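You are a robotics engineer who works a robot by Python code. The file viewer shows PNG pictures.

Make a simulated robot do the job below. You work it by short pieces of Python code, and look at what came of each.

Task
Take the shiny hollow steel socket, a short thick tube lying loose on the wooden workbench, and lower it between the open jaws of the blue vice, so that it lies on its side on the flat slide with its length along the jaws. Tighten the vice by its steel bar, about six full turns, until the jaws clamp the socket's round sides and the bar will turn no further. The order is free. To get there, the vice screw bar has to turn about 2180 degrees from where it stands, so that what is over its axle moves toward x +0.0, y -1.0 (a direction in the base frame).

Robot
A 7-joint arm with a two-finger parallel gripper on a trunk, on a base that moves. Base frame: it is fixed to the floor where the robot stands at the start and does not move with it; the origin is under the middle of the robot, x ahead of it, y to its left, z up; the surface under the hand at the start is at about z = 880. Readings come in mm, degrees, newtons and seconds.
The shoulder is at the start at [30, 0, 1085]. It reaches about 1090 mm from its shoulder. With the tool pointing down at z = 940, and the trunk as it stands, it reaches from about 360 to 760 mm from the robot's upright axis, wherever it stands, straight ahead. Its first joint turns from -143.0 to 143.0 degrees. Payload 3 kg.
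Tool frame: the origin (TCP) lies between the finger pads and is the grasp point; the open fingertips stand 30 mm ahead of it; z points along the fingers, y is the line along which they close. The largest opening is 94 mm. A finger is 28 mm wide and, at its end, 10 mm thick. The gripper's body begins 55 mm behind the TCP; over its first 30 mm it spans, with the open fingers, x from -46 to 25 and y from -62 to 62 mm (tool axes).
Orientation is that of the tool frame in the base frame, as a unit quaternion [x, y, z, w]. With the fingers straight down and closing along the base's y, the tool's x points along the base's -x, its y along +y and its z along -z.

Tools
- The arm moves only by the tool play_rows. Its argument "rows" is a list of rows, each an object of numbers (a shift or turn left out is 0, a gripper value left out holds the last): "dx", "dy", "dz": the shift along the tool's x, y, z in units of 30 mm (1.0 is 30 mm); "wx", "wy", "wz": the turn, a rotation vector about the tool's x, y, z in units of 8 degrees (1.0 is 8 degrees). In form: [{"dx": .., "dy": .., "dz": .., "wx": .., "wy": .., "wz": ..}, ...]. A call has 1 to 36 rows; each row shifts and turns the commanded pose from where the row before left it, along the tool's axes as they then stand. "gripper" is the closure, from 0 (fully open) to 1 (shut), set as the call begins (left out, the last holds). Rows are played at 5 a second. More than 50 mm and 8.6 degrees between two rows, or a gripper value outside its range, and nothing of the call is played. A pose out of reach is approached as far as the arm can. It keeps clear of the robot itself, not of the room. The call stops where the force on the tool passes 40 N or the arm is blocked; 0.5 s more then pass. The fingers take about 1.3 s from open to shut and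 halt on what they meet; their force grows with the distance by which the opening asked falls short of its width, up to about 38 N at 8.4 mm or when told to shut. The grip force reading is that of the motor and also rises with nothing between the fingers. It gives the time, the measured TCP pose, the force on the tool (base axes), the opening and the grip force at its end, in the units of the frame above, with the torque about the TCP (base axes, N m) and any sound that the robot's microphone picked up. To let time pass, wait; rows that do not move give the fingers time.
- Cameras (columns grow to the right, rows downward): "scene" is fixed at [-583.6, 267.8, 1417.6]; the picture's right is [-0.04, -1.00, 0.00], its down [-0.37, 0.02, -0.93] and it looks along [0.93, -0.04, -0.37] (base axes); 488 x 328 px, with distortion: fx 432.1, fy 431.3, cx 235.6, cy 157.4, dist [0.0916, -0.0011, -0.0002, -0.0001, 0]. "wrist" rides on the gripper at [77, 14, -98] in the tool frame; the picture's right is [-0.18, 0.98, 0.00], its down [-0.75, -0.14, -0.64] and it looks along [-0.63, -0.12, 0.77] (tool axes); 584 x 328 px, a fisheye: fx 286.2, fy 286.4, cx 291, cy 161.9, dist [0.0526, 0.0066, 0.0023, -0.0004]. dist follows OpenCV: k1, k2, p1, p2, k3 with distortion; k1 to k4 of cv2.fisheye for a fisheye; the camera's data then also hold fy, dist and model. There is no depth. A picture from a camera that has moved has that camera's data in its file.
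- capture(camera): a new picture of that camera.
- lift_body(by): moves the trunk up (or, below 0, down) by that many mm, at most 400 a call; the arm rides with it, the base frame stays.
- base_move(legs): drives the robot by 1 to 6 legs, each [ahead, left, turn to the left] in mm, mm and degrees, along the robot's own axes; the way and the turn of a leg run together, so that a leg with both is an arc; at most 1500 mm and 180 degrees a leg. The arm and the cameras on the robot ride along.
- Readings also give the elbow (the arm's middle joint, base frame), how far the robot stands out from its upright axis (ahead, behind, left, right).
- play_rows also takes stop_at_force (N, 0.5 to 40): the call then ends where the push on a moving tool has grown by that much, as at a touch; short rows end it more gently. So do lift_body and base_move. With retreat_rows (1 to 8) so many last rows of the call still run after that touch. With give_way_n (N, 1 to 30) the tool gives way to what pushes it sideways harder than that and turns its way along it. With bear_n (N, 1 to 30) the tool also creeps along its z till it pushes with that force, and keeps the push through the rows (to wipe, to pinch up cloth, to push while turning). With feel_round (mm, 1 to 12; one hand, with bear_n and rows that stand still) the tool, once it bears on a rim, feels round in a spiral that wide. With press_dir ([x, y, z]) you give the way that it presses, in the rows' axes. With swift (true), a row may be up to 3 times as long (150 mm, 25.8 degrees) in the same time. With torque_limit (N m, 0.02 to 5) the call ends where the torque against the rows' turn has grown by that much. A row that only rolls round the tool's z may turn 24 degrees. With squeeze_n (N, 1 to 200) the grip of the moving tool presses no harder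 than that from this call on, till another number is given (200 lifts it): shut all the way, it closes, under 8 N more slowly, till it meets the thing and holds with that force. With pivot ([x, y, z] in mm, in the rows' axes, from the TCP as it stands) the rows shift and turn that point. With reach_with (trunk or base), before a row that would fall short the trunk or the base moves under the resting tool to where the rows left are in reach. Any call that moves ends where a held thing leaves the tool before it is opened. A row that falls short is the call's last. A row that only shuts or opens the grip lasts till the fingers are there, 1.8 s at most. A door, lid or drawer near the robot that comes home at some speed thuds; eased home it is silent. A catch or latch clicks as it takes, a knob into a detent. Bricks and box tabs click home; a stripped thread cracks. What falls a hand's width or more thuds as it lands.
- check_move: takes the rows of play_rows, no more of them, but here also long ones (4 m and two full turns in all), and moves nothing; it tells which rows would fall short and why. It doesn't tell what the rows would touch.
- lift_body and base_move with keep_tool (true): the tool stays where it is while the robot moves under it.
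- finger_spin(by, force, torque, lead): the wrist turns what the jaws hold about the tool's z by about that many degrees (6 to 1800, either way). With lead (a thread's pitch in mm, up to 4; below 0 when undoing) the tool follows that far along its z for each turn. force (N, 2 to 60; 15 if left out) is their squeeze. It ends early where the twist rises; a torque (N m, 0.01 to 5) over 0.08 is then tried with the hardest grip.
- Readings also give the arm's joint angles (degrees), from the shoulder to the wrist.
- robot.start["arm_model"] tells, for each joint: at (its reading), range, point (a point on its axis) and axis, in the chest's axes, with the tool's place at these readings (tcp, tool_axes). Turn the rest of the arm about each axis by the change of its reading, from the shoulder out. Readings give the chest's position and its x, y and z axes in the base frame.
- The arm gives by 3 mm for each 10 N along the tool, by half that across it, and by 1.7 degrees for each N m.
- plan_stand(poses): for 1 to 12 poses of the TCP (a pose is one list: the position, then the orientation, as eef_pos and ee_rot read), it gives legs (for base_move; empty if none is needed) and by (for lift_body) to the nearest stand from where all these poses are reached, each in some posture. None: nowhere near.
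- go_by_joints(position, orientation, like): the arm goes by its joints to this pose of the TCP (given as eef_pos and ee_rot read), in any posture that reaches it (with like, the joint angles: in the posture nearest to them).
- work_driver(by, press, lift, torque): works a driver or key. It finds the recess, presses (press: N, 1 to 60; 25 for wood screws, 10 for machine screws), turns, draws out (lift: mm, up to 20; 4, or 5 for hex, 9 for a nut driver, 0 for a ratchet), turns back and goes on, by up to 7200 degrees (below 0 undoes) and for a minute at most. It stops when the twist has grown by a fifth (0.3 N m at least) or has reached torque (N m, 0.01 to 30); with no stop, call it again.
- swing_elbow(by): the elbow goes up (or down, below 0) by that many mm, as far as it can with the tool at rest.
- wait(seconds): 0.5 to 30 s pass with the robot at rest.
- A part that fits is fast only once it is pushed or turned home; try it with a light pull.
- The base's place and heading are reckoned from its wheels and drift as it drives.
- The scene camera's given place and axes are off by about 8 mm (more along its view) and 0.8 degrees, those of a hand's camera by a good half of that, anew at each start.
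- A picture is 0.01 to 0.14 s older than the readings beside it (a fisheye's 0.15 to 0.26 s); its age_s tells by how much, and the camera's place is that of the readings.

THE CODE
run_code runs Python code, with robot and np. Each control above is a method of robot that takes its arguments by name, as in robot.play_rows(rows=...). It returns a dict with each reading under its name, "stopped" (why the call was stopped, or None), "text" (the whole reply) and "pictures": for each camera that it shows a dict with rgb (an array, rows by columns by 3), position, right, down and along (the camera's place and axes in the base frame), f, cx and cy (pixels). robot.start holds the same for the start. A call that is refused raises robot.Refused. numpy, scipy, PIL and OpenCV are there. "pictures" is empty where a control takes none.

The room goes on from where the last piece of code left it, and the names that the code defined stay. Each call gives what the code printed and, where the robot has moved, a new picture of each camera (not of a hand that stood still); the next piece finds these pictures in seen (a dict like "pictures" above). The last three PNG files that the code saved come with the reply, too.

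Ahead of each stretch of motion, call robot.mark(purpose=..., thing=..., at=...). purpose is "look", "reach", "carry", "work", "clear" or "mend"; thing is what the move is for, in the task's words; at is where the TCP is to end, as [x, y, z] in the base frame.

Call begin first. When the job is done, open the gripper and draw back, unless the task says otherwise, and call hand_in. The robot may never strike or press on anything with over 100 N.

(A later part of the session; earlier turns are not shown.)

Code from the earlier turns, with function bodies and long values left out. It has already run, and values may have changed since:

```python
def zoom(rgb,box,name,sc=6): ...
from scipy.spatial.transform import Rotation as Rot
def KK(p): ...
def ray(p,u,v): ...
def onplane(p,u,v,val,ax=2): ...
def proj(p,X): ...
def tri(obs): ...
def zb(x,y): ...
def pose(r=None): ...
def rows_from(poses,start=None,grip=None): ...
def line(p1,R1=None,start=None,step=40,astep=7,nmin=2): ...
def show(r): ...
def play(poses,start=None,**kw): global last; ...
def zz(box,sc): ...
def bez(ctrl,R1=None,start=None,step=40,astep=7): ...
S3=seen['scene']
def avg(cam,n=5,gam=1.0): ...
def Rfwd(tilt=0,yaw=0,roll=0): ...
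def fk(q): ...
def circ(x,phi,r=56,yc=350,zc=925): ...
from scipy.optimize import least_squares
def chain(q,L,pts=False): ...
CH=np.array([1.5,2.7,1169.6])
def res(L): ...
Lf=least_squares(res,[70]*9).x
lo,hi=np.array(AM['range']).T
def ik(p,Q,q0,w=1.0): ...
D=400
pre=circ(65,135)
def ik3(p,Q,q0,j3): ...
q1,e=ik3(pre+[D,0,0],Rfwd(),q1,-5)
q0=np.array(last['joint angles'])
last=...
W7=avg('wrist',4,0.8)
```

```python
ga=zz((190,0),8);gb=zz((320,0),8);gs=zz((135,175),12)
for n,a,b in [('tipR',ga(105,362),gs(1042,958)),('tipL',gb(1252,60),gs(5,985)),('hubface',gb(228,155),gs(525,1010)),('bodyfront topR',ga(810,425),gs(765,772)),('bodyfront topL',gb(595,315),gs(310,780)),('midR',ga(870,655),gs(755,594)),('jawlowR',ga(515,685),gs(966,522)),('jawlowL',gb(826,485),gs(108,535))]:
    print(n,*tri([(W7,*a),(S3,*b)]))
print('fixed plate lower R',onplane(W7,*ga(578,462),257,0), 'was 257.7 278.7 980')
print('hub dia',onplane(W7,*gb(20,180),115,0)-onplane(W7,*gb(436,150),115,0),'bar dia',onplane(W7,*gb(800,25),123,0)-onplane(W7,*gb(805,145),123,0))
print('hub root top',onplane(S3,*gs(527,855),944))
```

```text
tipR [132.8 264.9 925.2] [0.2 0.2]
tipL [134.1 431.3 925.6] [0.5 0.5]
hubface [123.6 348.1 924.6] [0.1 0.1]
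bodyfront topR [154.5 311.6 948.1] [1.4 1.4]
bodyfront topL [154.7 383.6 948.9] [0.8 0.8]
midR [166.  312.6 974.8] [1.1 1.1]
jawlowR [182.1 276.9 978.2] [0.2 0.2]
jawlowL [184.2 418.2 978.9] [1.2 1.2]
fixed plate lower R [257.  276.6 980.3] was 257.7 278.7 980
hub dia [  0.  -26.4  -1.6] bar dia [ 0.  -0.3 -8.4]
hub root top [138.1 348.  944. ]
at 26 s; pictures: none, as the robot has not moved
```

```python
YC,ZC,RC=348.0,925.2,57.0
PITCH=4.5
Q=Rfwd()
def cp(phi,r=None): return circ(116.5+PITCH*max(0,phi-160)/360,phi,r or RC,YC,ZC)
def phis(a,b,vmax,n_ramp=3):
    n=int(np.ceil(abs(b-a)/vmax))+n_ramp
    w=np.array([min(1,(i+1)/(n_ramp+1),(n-i)/(n_ramp+1)) for i in range(n)]);return a+(b-a)*np.cumsum(w)/w.sum()
pin=line(cp(140),Q,step=12)
pc=[(cp(a),Q) for a in phis(140,360,10)]
print(len(pin),len(pc),robot.check_move(rows=rows_from(pin+pc))['text'])
robot.mark(purpose='reach',thing='vice screw bar',at=[float(v) for v in cp(140)])
r=play(pin,gripper=1.0)
if not r['stopped'] and np.linalg.norm(r['force'])<4:
    robot.mark(purpose='work',thing='vice screw bar',at=[float(v) for v in cp(360)])
    r=play(pc)
```

```text
7 25 every row is in reach
clock: 27.7
eef_pos: [118.5, 304.3, 961.7]
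ee_rot: [0.0, 0.708, -0.001, 0.707]
force: [0.2, 0.1, -0.9]
moment: [-0.01, -0.02, 0.01]
opening: 0.0
grasp_force: 28.0
joint angles: [-53.5, 25.9, -6.3, 29.0, 65.7, -31.1, 13.8]
elbow: [-162.1, 354.5, 1182.0]
joints allow a turn about the tool's z of: [180.0, -180.0]
trunk travel left (down, up): [-177.0, 213.0]
robot x, y, heading: [-400.6, -0.6, -0.6]
stands out: [547.0, 274.0, 432.0, 235.0]
chest position: [-399.7, 3.1, 1168.8]
chest axes: [[1.0, -0.0045, -0.0017], [0.0045, 1.0, -0.0034], [0.0017, 0.0034, 1.0]]
clock: 32.9
eef_pos: [118.3, 404.8, 922.9]
ee_rot: [-0.001, 0.707, -0.001, 0.707]
force: [-0.1, -2.0, -2.4]
moment: [0.07, 0.04, -0.07]
opening: 0.0
grasp_force: 28.1
joint angles: [-57.4, 29.0, -6.0, 22.5, 69.3, -29.5, -2.5]
elbow: [-178.6, 392.0, 1147.3]
joints allow a turn about the tool's z of: [190.0, -170.0]
trunk travel left (down, up): [-177.0, 213.0]
robot x, y, heading: [-400.6, -0.6, -0.6]
stands out: [547.0, 274.0, 471.0, 235.0]
chest position: [-398.9, 4.5, 1169.6]
chest axes: [[1.0, -0.0045, -0.0019], [0.0045, 1.0, -0.0038], [0.002, 0.0038, 1.0]]
at 33 s; pictures: scene, wrist
```

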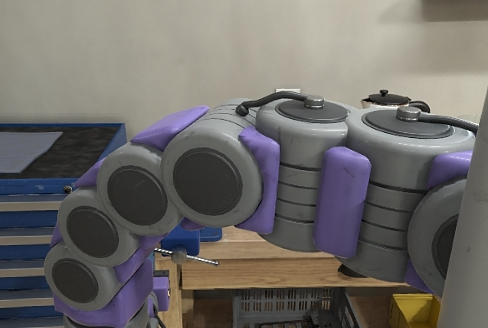

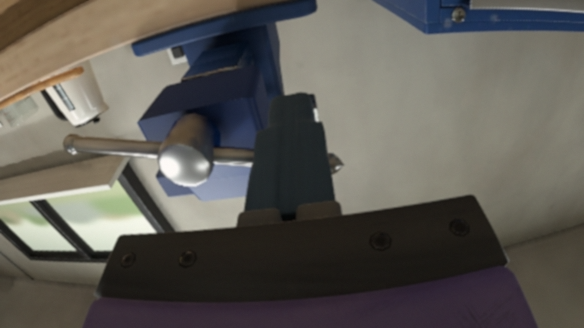

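```python
W8=seen['wrist'];S8=seen['scene']
def fitbar(W,a,b,x0=135,th0=18):
    # a: image of the tip on the +y side, b: tip on the -y side
    def f(v):
        x,th,y,z=v
        return np.r_[(proj(W,[circ(x,th,83.2,y,z),circ(x,th+180,83.2,y,z)])-[a,b]).ravel(),0.3*(y-YC),0.3*(z-ZC)]
    r_=least_squares(f,[x0,th0,YC,ZC]);return r_.x,r_.fun
print(fitbar(W8,(343.5,164),(63,143)))
A=phis(360,1080,15)
pc=[(cp(a),Q) for a in A];print(len(pc))
robot.mark(purpose='work',thing='vice screw bar',at=[float(v) for v in cp(1080)])
for a0,a1 in ((360,720),(720,1080)):
    r=play([(cp(a),Q) for a in phis(a0,a1,15,1)])
    if r['stopped'] or np.linalg.norm(r['force'])>10: break
```

```text
(array([135.9,  16. , 348.5, 924.9]), array([-0. ,  0. ,  0. ,  0. ,  0.2, -0.1]))
51
clock: 38.3
eef_pos: [122.8, 405.9, 926.6]
ee_rot: [0.0, 0.707, -0.001, 0.707]
force: [-1.2, -0.6, -1.1]
moment: [0.04, 0.05, -0.08]
opening: 0.0
grasp_force: 28.3
joint angles: [-57.0, 28.9, -5.7, 22.5, 68.3, -29.4, -2.8]
elbow: [-167.2, 389.5, 1149.7]
joints allow a turn about the tool's z of: [180.0, -160.0]
trunk travel left (down, up): [-177.0, 213.0]
robot x, y, heading: [-400.6, -0.5, -0.6]
stands out: [553.0, 274.0, 470.0, 235.0]
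chest position: [-399.1, 4.4, 1169.6]
chest axes: [[1.0, -0.0044, -0.0018], [0.0044, 1.0, -0.0037], [0.0018, 0.0037, 1.0]]
clock: 43.6
eef_pos: [128.4, 405.1, 925.0]
ee_rot: [0.002, 0.708, 0.0, 0.707]
force: [1.0, -0.4, -2.8]
moment: [0.04, 0.09, 0.0]
opening: 0.0
grasp_force: 28.4
joint angles: [-56.5, 29.0, -5.5, 22.2, 67.5, -29.4, -3.1]
elbow: [-165.8, 387.0, 1149.2]
joints allow a turn about the tool's z of: [190.0, -160.0]
trunk travel left (down, up): [-177.0, 213.0]
robot x, y, heading: [-400.6, -0.5, -0.6]
stands out: [558.0, 274.0, 468.0, 235.0]
chest position: [-398.9, 4.3, 1169.6]
chest axes: [[1.0, -0.0045, -0.0019], [0.0045, 1.0, -0.0036], [0.002, 0.0036, 1.0]]
at 44 s; pictures: scene, wrist
```

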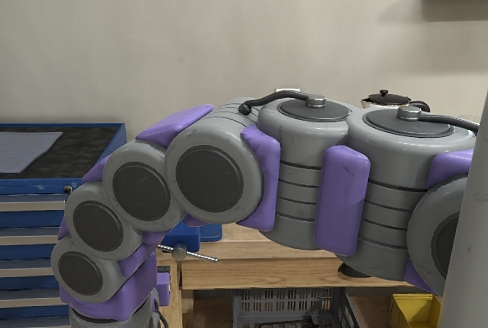

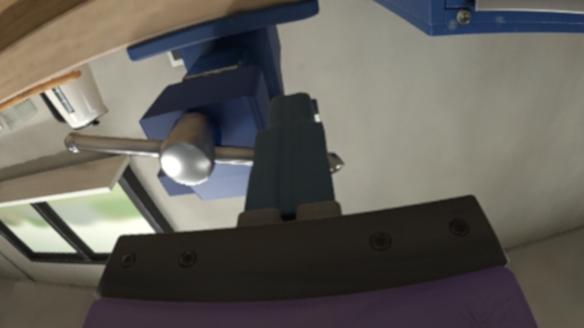

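```python
W9=seen['wrist']
print(fitbar(W9,(343.5,163),(64,141)))
PITCH=5.0
def cp(phi,r=None): return circ(128.5+PITCH*(phi-1080)/360,phi,r or RC,YC,ZC)
robot.mark(purpose='work',thing='vice screw bar',at=[float(v) for v in cp(2160)])
for a0,a1 in ((1080,1620),(1620,2160)):
    r=play([(cp(a),Q) for a in phis(a0,a1,15.5,1)])
    if r['stopped'] or np.linalg.norm(r['force'])>10: break
```

```text
(array([148.1,  16.5, 347.9, 925.7]), array([ 0. , -0. , -0. , -0. , -0. ,  0.2]))
clock: 51.3
eef_pos: [136.3, 290.9, 926.6]
ee_rot: [0.001, 0.705, 0.001, 0.709]
force: [-0.9, 1.3, 2.1]
moment: [0.04, -0.07, 0.01]
opening: 0.0
grasp_force: 28.4
joint angles: [-50.1, 27.9, -5.1, 27.6, 60.8, -32.2, 13.5]
elbow: [-134.3, 341.4, 1147.9]
joints allow a turn about the tool's z of: [160.0, -180.0]
trunk travel left (down, up): [-177.0, 213.0]
robot x, y, heading: [-400.6, -0.6, -0.6]
stands out: [567.0, 274.0, 419.0, 235.0]
chest position: [-399.2, 4.2, 1169.6]
chest axes: [[1.0, -0.0047, -0.0017], [0.0047, 1.0, -0.0036], [0.0017, 0.0036, 1.0]]
clock: 58.9
eef_pos: [142.3, 404.0, 923.2]
ee_rot: [-0.001, 0.709, 0.001, 0.705]
force: [-0.9, -1.8, -2.5]
moment: [0.05, 0.06, -0.03]
opening: 0.0
grasp_force: 28.2
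joint angles: [-53.2, 29.0, -7.0, 21.9, 66.9, -29.1, -4.2]
elbow: [-155.0, 383.6, 1146.6]
joints allow a turn about the tool's z of: [190.0, -160.0]
trunk travel left (down, up): [-177.0, 213.0]
robot x, y, heading: [-400.6, -0.5, -0.6]
stands out: [572.0, 274.0, 463.0, 235.0]
chest position: [-398.9, 3.9, 1168.5]
chest axes: [[1.0, -0.0045, -0.002], [0.0045, 1.0, -0.0036], [0.002, 0.0036, 1.0]]
at 59 s; pictures: scene, wrist
```

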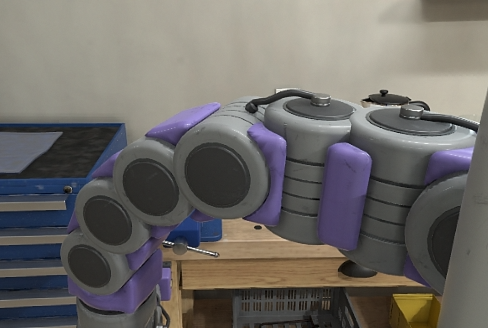

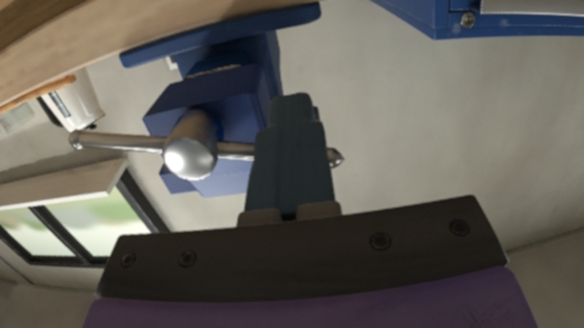

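```python
W10=seen['wrist']
fb_,e=fitbar(W10,(343.5,158),(69,138),160);print(fb_,e)
X0=float(np.clip(fb_[0]+12-30,142,149))
def cp(phi,r=None):
    t=np.clip((phi-2160)/60,0,1)
    return circ(142.5+(X0-142.5)*t+5.6*(phi-2160)/360,phi,r or 57+4*t,YC,ZC)
robot.mark(purpose='work',thing='vice screw bar',at=[float(v) for v in cp(2345)])
r=play([(cp(a),Q) for a in phis(2160,2260,10,1)])
if not r['stopped'] and np.linalg.norm(r['force'])<10:
    r=play([(cp(a),Q) for a in np.arange(2264,2401,4.)],stop_at_force=15)
```

```text
[167.7  16.4 348.8 925.4] [-0.  -0.  -0.   0.   0.2  0.1]
clock: 61.5
eef_pos: [150.2, 338.2, 988.0]
ee_rot: [-0.002, 0.707, 0.002, 0.707]
force: [-0.3, 1.2, -0.6]
moment: [0.02, 0.01, 0.06]
opening: 0.0
grasp_force: 28.4
joint angles: [-50.5, 24.8, -7.2, 27.4, 63.7, -29.6, 6.1]
elbow: [-140.8, 358.2, 1211.9]
joints allow a turn about the tool's z of: [180.0, -170.0]
trunk travel left (down, up): [-177.0, 213.0]
robot x, y, heading: [-400.6, -0.6, -0.6]
stands out: [581.0, 274.0, 436.0, 235.0]
chest position: [-398.7, 4.6, 1167.1]
chest axes: [[1.0, -0.0046, -0.0019], [0.0046, 1.0, -0.0042], [0.0019, 0.0042, 1.0]]
clock: 66.5
eef_pos: [153.2, 286.8, 926.4]
ee_rot: [0.002, 0.704, -0.002, 0.71]
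force: [0.5, 0.4, 2.2]
moment: [0.04, -0.03, 0.01]
opening: 0.0
grasp_force: 28.7
joint angles: [-46.4, 28.0, -6.7, 27.1, 60.1, -32.0, 11.9]
elbow: [-121.3, 331.8, 1146.5]
joints allow a turn about the tool's z of: [170.0, -180.0]
trunk travel left (down, up): [-176.0, 214.0]
robot x, y, heading: [-400.7, -0.6, -0.6]
stands out: [583.0, 274.0, 410.0, 235.0]
chest position: [-399.5, 5.2, 1167.2]
chest axes: [[1.0, -0.0047, -0.0018], [0.0047, 1.0, -0.0034], [0.0018, 0.0034, 1.0]]
stopped in row 22: the force on the tool changed by as much as was asked; the commanded pose now lies on the row's line, as far along as the tool got
at 66 s; pictures: scene, wrist
```

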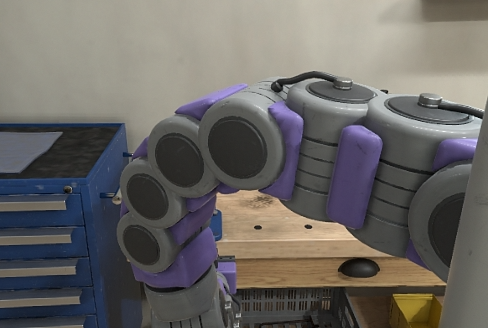

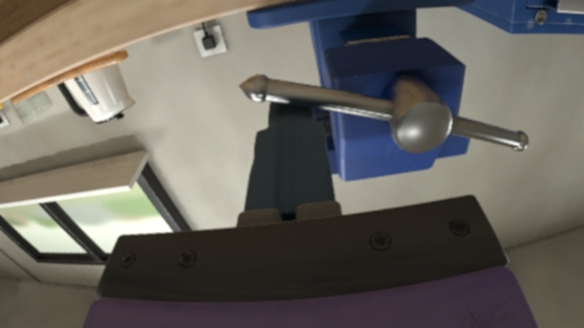

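```python
W11=seen['wrist']
print(fitbar(W11,(528.5,141),(238.5,86),168))
robot.mark(purpose='work',thing='vice screw bar',at=[float(v) for v in cp(2345)])
p0,_=pose()
r=play([(circ(p0[0],a,61.2,YC,ZC),Q) for a in np.arange(2340.5,2380,1.3)],stop_at_force=34)
```

```text
(array([169.6,  19.8, 348.4, 923.5]), array([-0.1,  0. ,  0. ,  0. ,  0.1, -0.5]))
clock: 69.5
eef_pos: [152.9, 286.2, 920.4]
ee_rot: [0.002, 0.695, 0.0, 0.719]
force: [-3.3, -1.8, 8.3]
moment: [0.02, -0.1, 0.0]
opening: 0.0
grasp_force: 28.4
joint angles: [-46.3, 28.7, -6.5, 26.6, 60.1, -32.5, 11.7]
elbow: [-120.3, 329.7, 1132.1]
joints allow a turn about the tool's z of: [160.0, -180.0]
trunk travel left (down, up): [-176.0, 214.0]
robot x, y, heading: [-400.7, -0.5, -0.6]
stands out: [583.0, 274.0, 408.0, 236.0]
chest position: [-399.6, 2.3, 1167.2]
chest axes: [[1.0, -0.0045, -0.0007], [0.0045, 1.0, -0.0023], [0.0007, 0.0023, 1.0]]
stopped in row 13: the force on the tool changed by as much as was asked; the commanded pose now lies on the row's line, as far along as the tool got
at 69 s; pictures: scene, wrist
```

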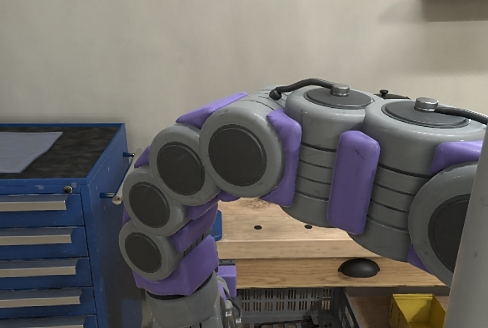

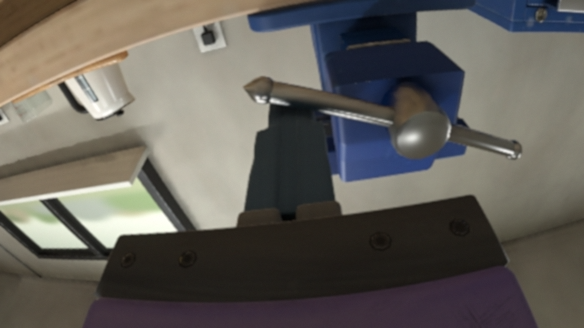

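```python
W12=avg('wrist',3,0.7)
print(fitbar(W12,(522.5,150.5),(243,87),168))
zoom(W12['rgb'],(230,0,540,200),'a.png',4)
```

```text
(array([168.4,  22.7, 347.3, 923.7]), array([-0. ,  0. ,  0.1,  0. , -0.2, -0.5]))
at 69 s; pictures: a.png
```

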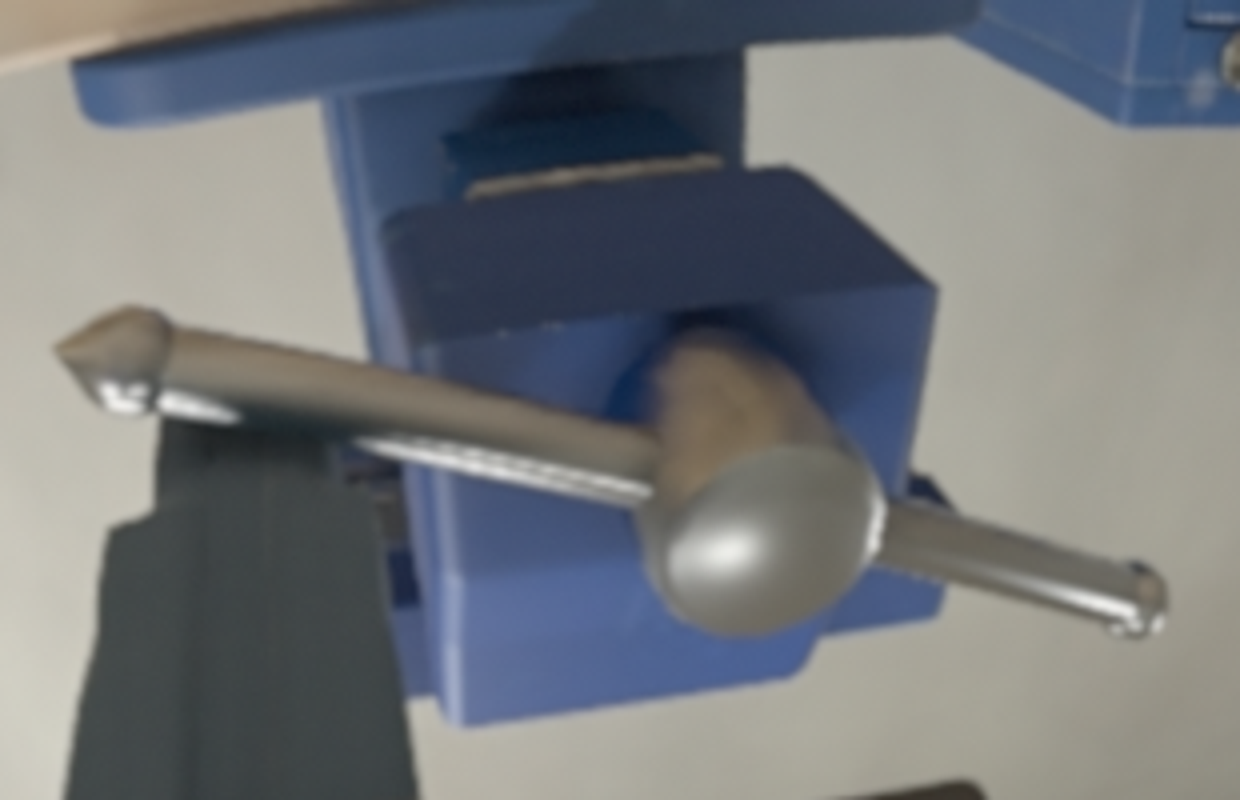

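```python
robot.mark(purpose='clear',thing='vice screw bar',at=[75,290,965])
path=bez([[150,286,936],[120,287,945],[75,290,965]],Q,step=14)
k=next(i for i,(p,_) in enumerate(path) if p[0]<122)+1
print(k,len(path),robot.check_move(rows=rows_from(path))['text'])
r=play(path[:k])
if not r['stopped']:
    r=play(path[k:],gripper=0.0)
```

```text
5 10 every row is in reach
clock: 70.8
eef_pos: [116.8, 287.9, 945.1]
ee_rot: [0.0, 0.704, 0.002, 0.71]
force: [0.3, 1.0, -0.1]
moment: [-0.01, -0.01, 0.02]
opening: 0.0
grasp_force: 28.0
joint angles: [-52.7, 26.8, -5.7, 29.0, 64.3, -32.1, 16.2]
elbow: [-154.7, 345.7, 1161.8]
joints allow a turn about the tool's z of: [180.0, -180.0]
trunk travel left (down, up): [-176.0, 214.0]
robot x, y, heading: [-400.9, 0.1, -0.3]
stands out: [548.0, 274.0, 427.0, 235.0]
chest position: [-398.7, 4.6, 1168.3]
chest axes: [[1.0, -0.0047, -0.0015], [0.0047, 1.0, -0.0035], [0.0015, 0.0035, 1.0]]
clock: 72.1
eef_pos: [77.1, 291.1, 965.0]
ee_rot: [0.002, 0.707, -0.003, 0.707]
force: [0.2, -0.5, -0.6]
moment: [0.01, 0.03, 0.01]
opening: 93.5
grasp_force: 0.0
joint angles: [-60.7, 25.6, -3.9, 30.7, 69.1, -31.8, 19.0]
elbow: [-194.2, 362.8, 1180.6]
joints allow a turn about the tool's z of: [170.0, -190.0]
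trunk travel left (down, up): [-176.0, 214.0]
robot x, y, heading: [-401.0, 0.1, -0.3]
stands out: [507.0, 274.0, 443.0, 235.0]
chest position: [-398.8, 4.7, 1168.3]
chest axes: [[1.0, -0.0046, -0.0015], [0.0046, 1.0, -0.0035], [0.0015, 0.0035, 1.0]]
at 72 s; pictures: scene, wrist
```

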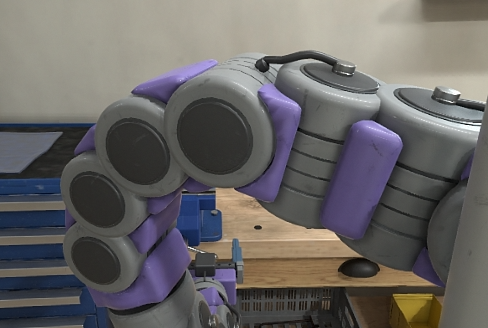

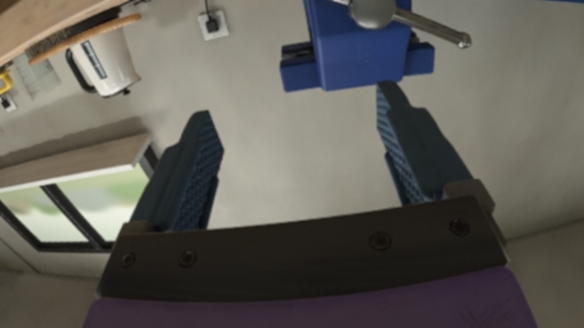

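```python
W13=avg('wrist',3,0.7);S13=avg('scene',4,0.7)
t=onplane(W13,472,44,168.5,0);print(t,np.degrees(np.arctan2(t[2]-ZC,t[1]-YC)))
zoom(S13['rgb'],(170,170,250,260),'a.png',10)
zoom(W13['rgb'],(270,0,480,110),'b.png',6)
print('moving jaw corner: predicted after 34 mm',proj(W13,[[182.1+34,276.9,978.2],[184.2+34,418.2,978.9]]))
```

```text
[168.5 424.8 958.1] 23.197881854170145
moving jaw corner: predicted after 34 mm [[278.   69.1]
 [435.1  49. ]]
at 72 s; pictures: a.png, b.png
```

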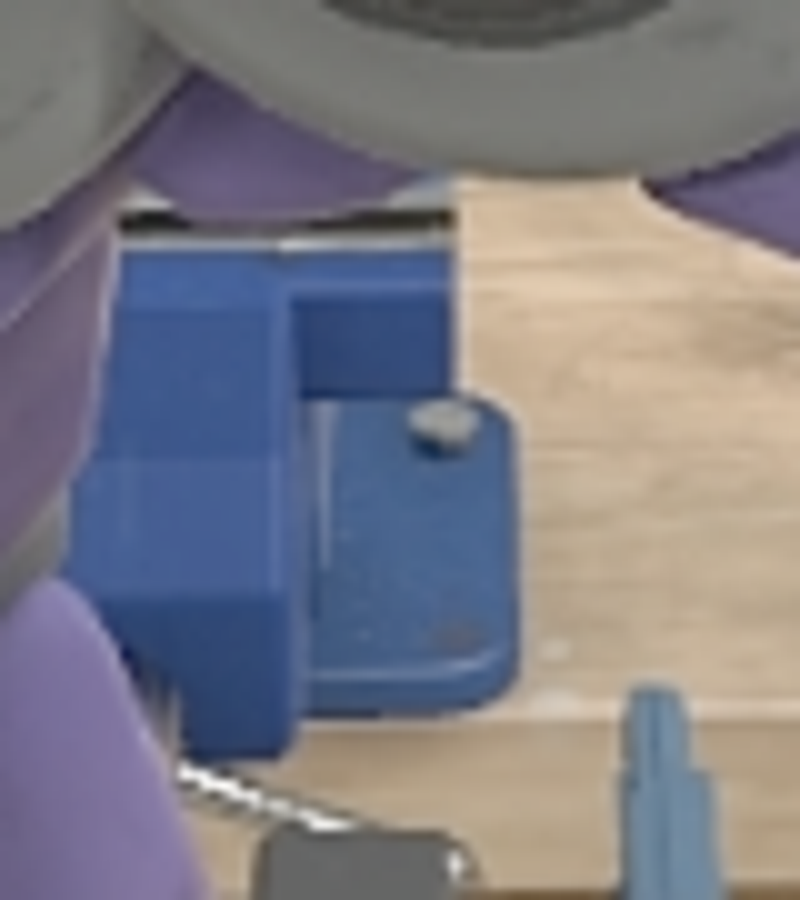

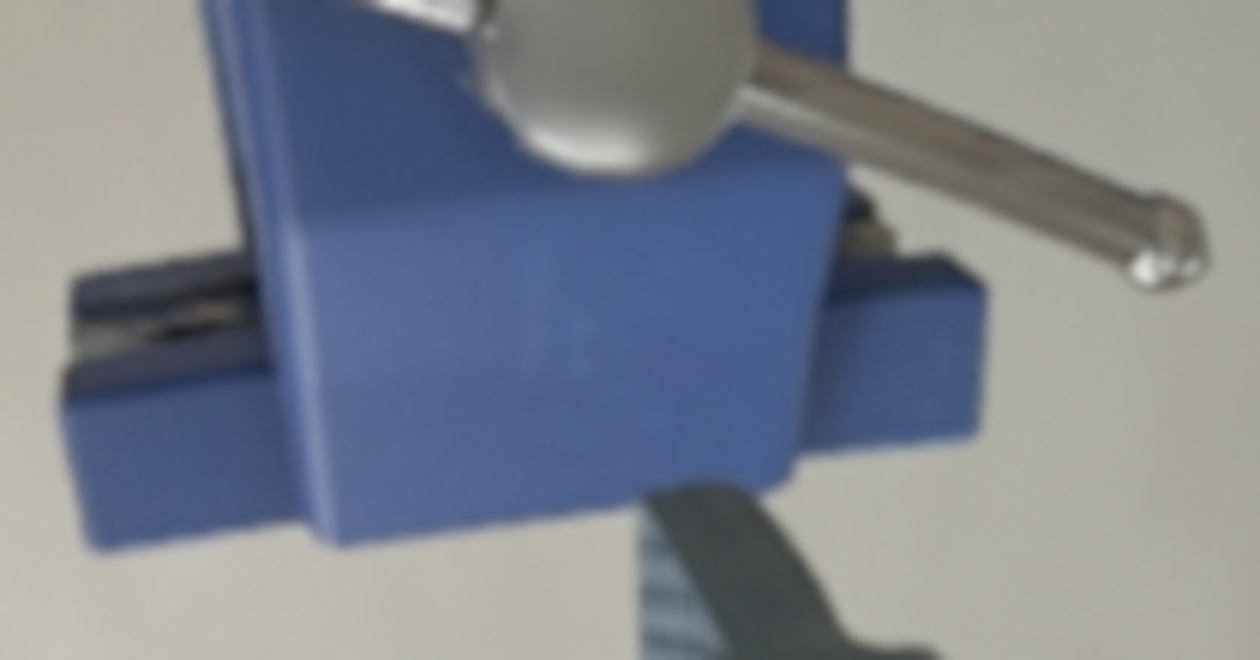

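Request:
hand_in()

```text
Handed in.
```

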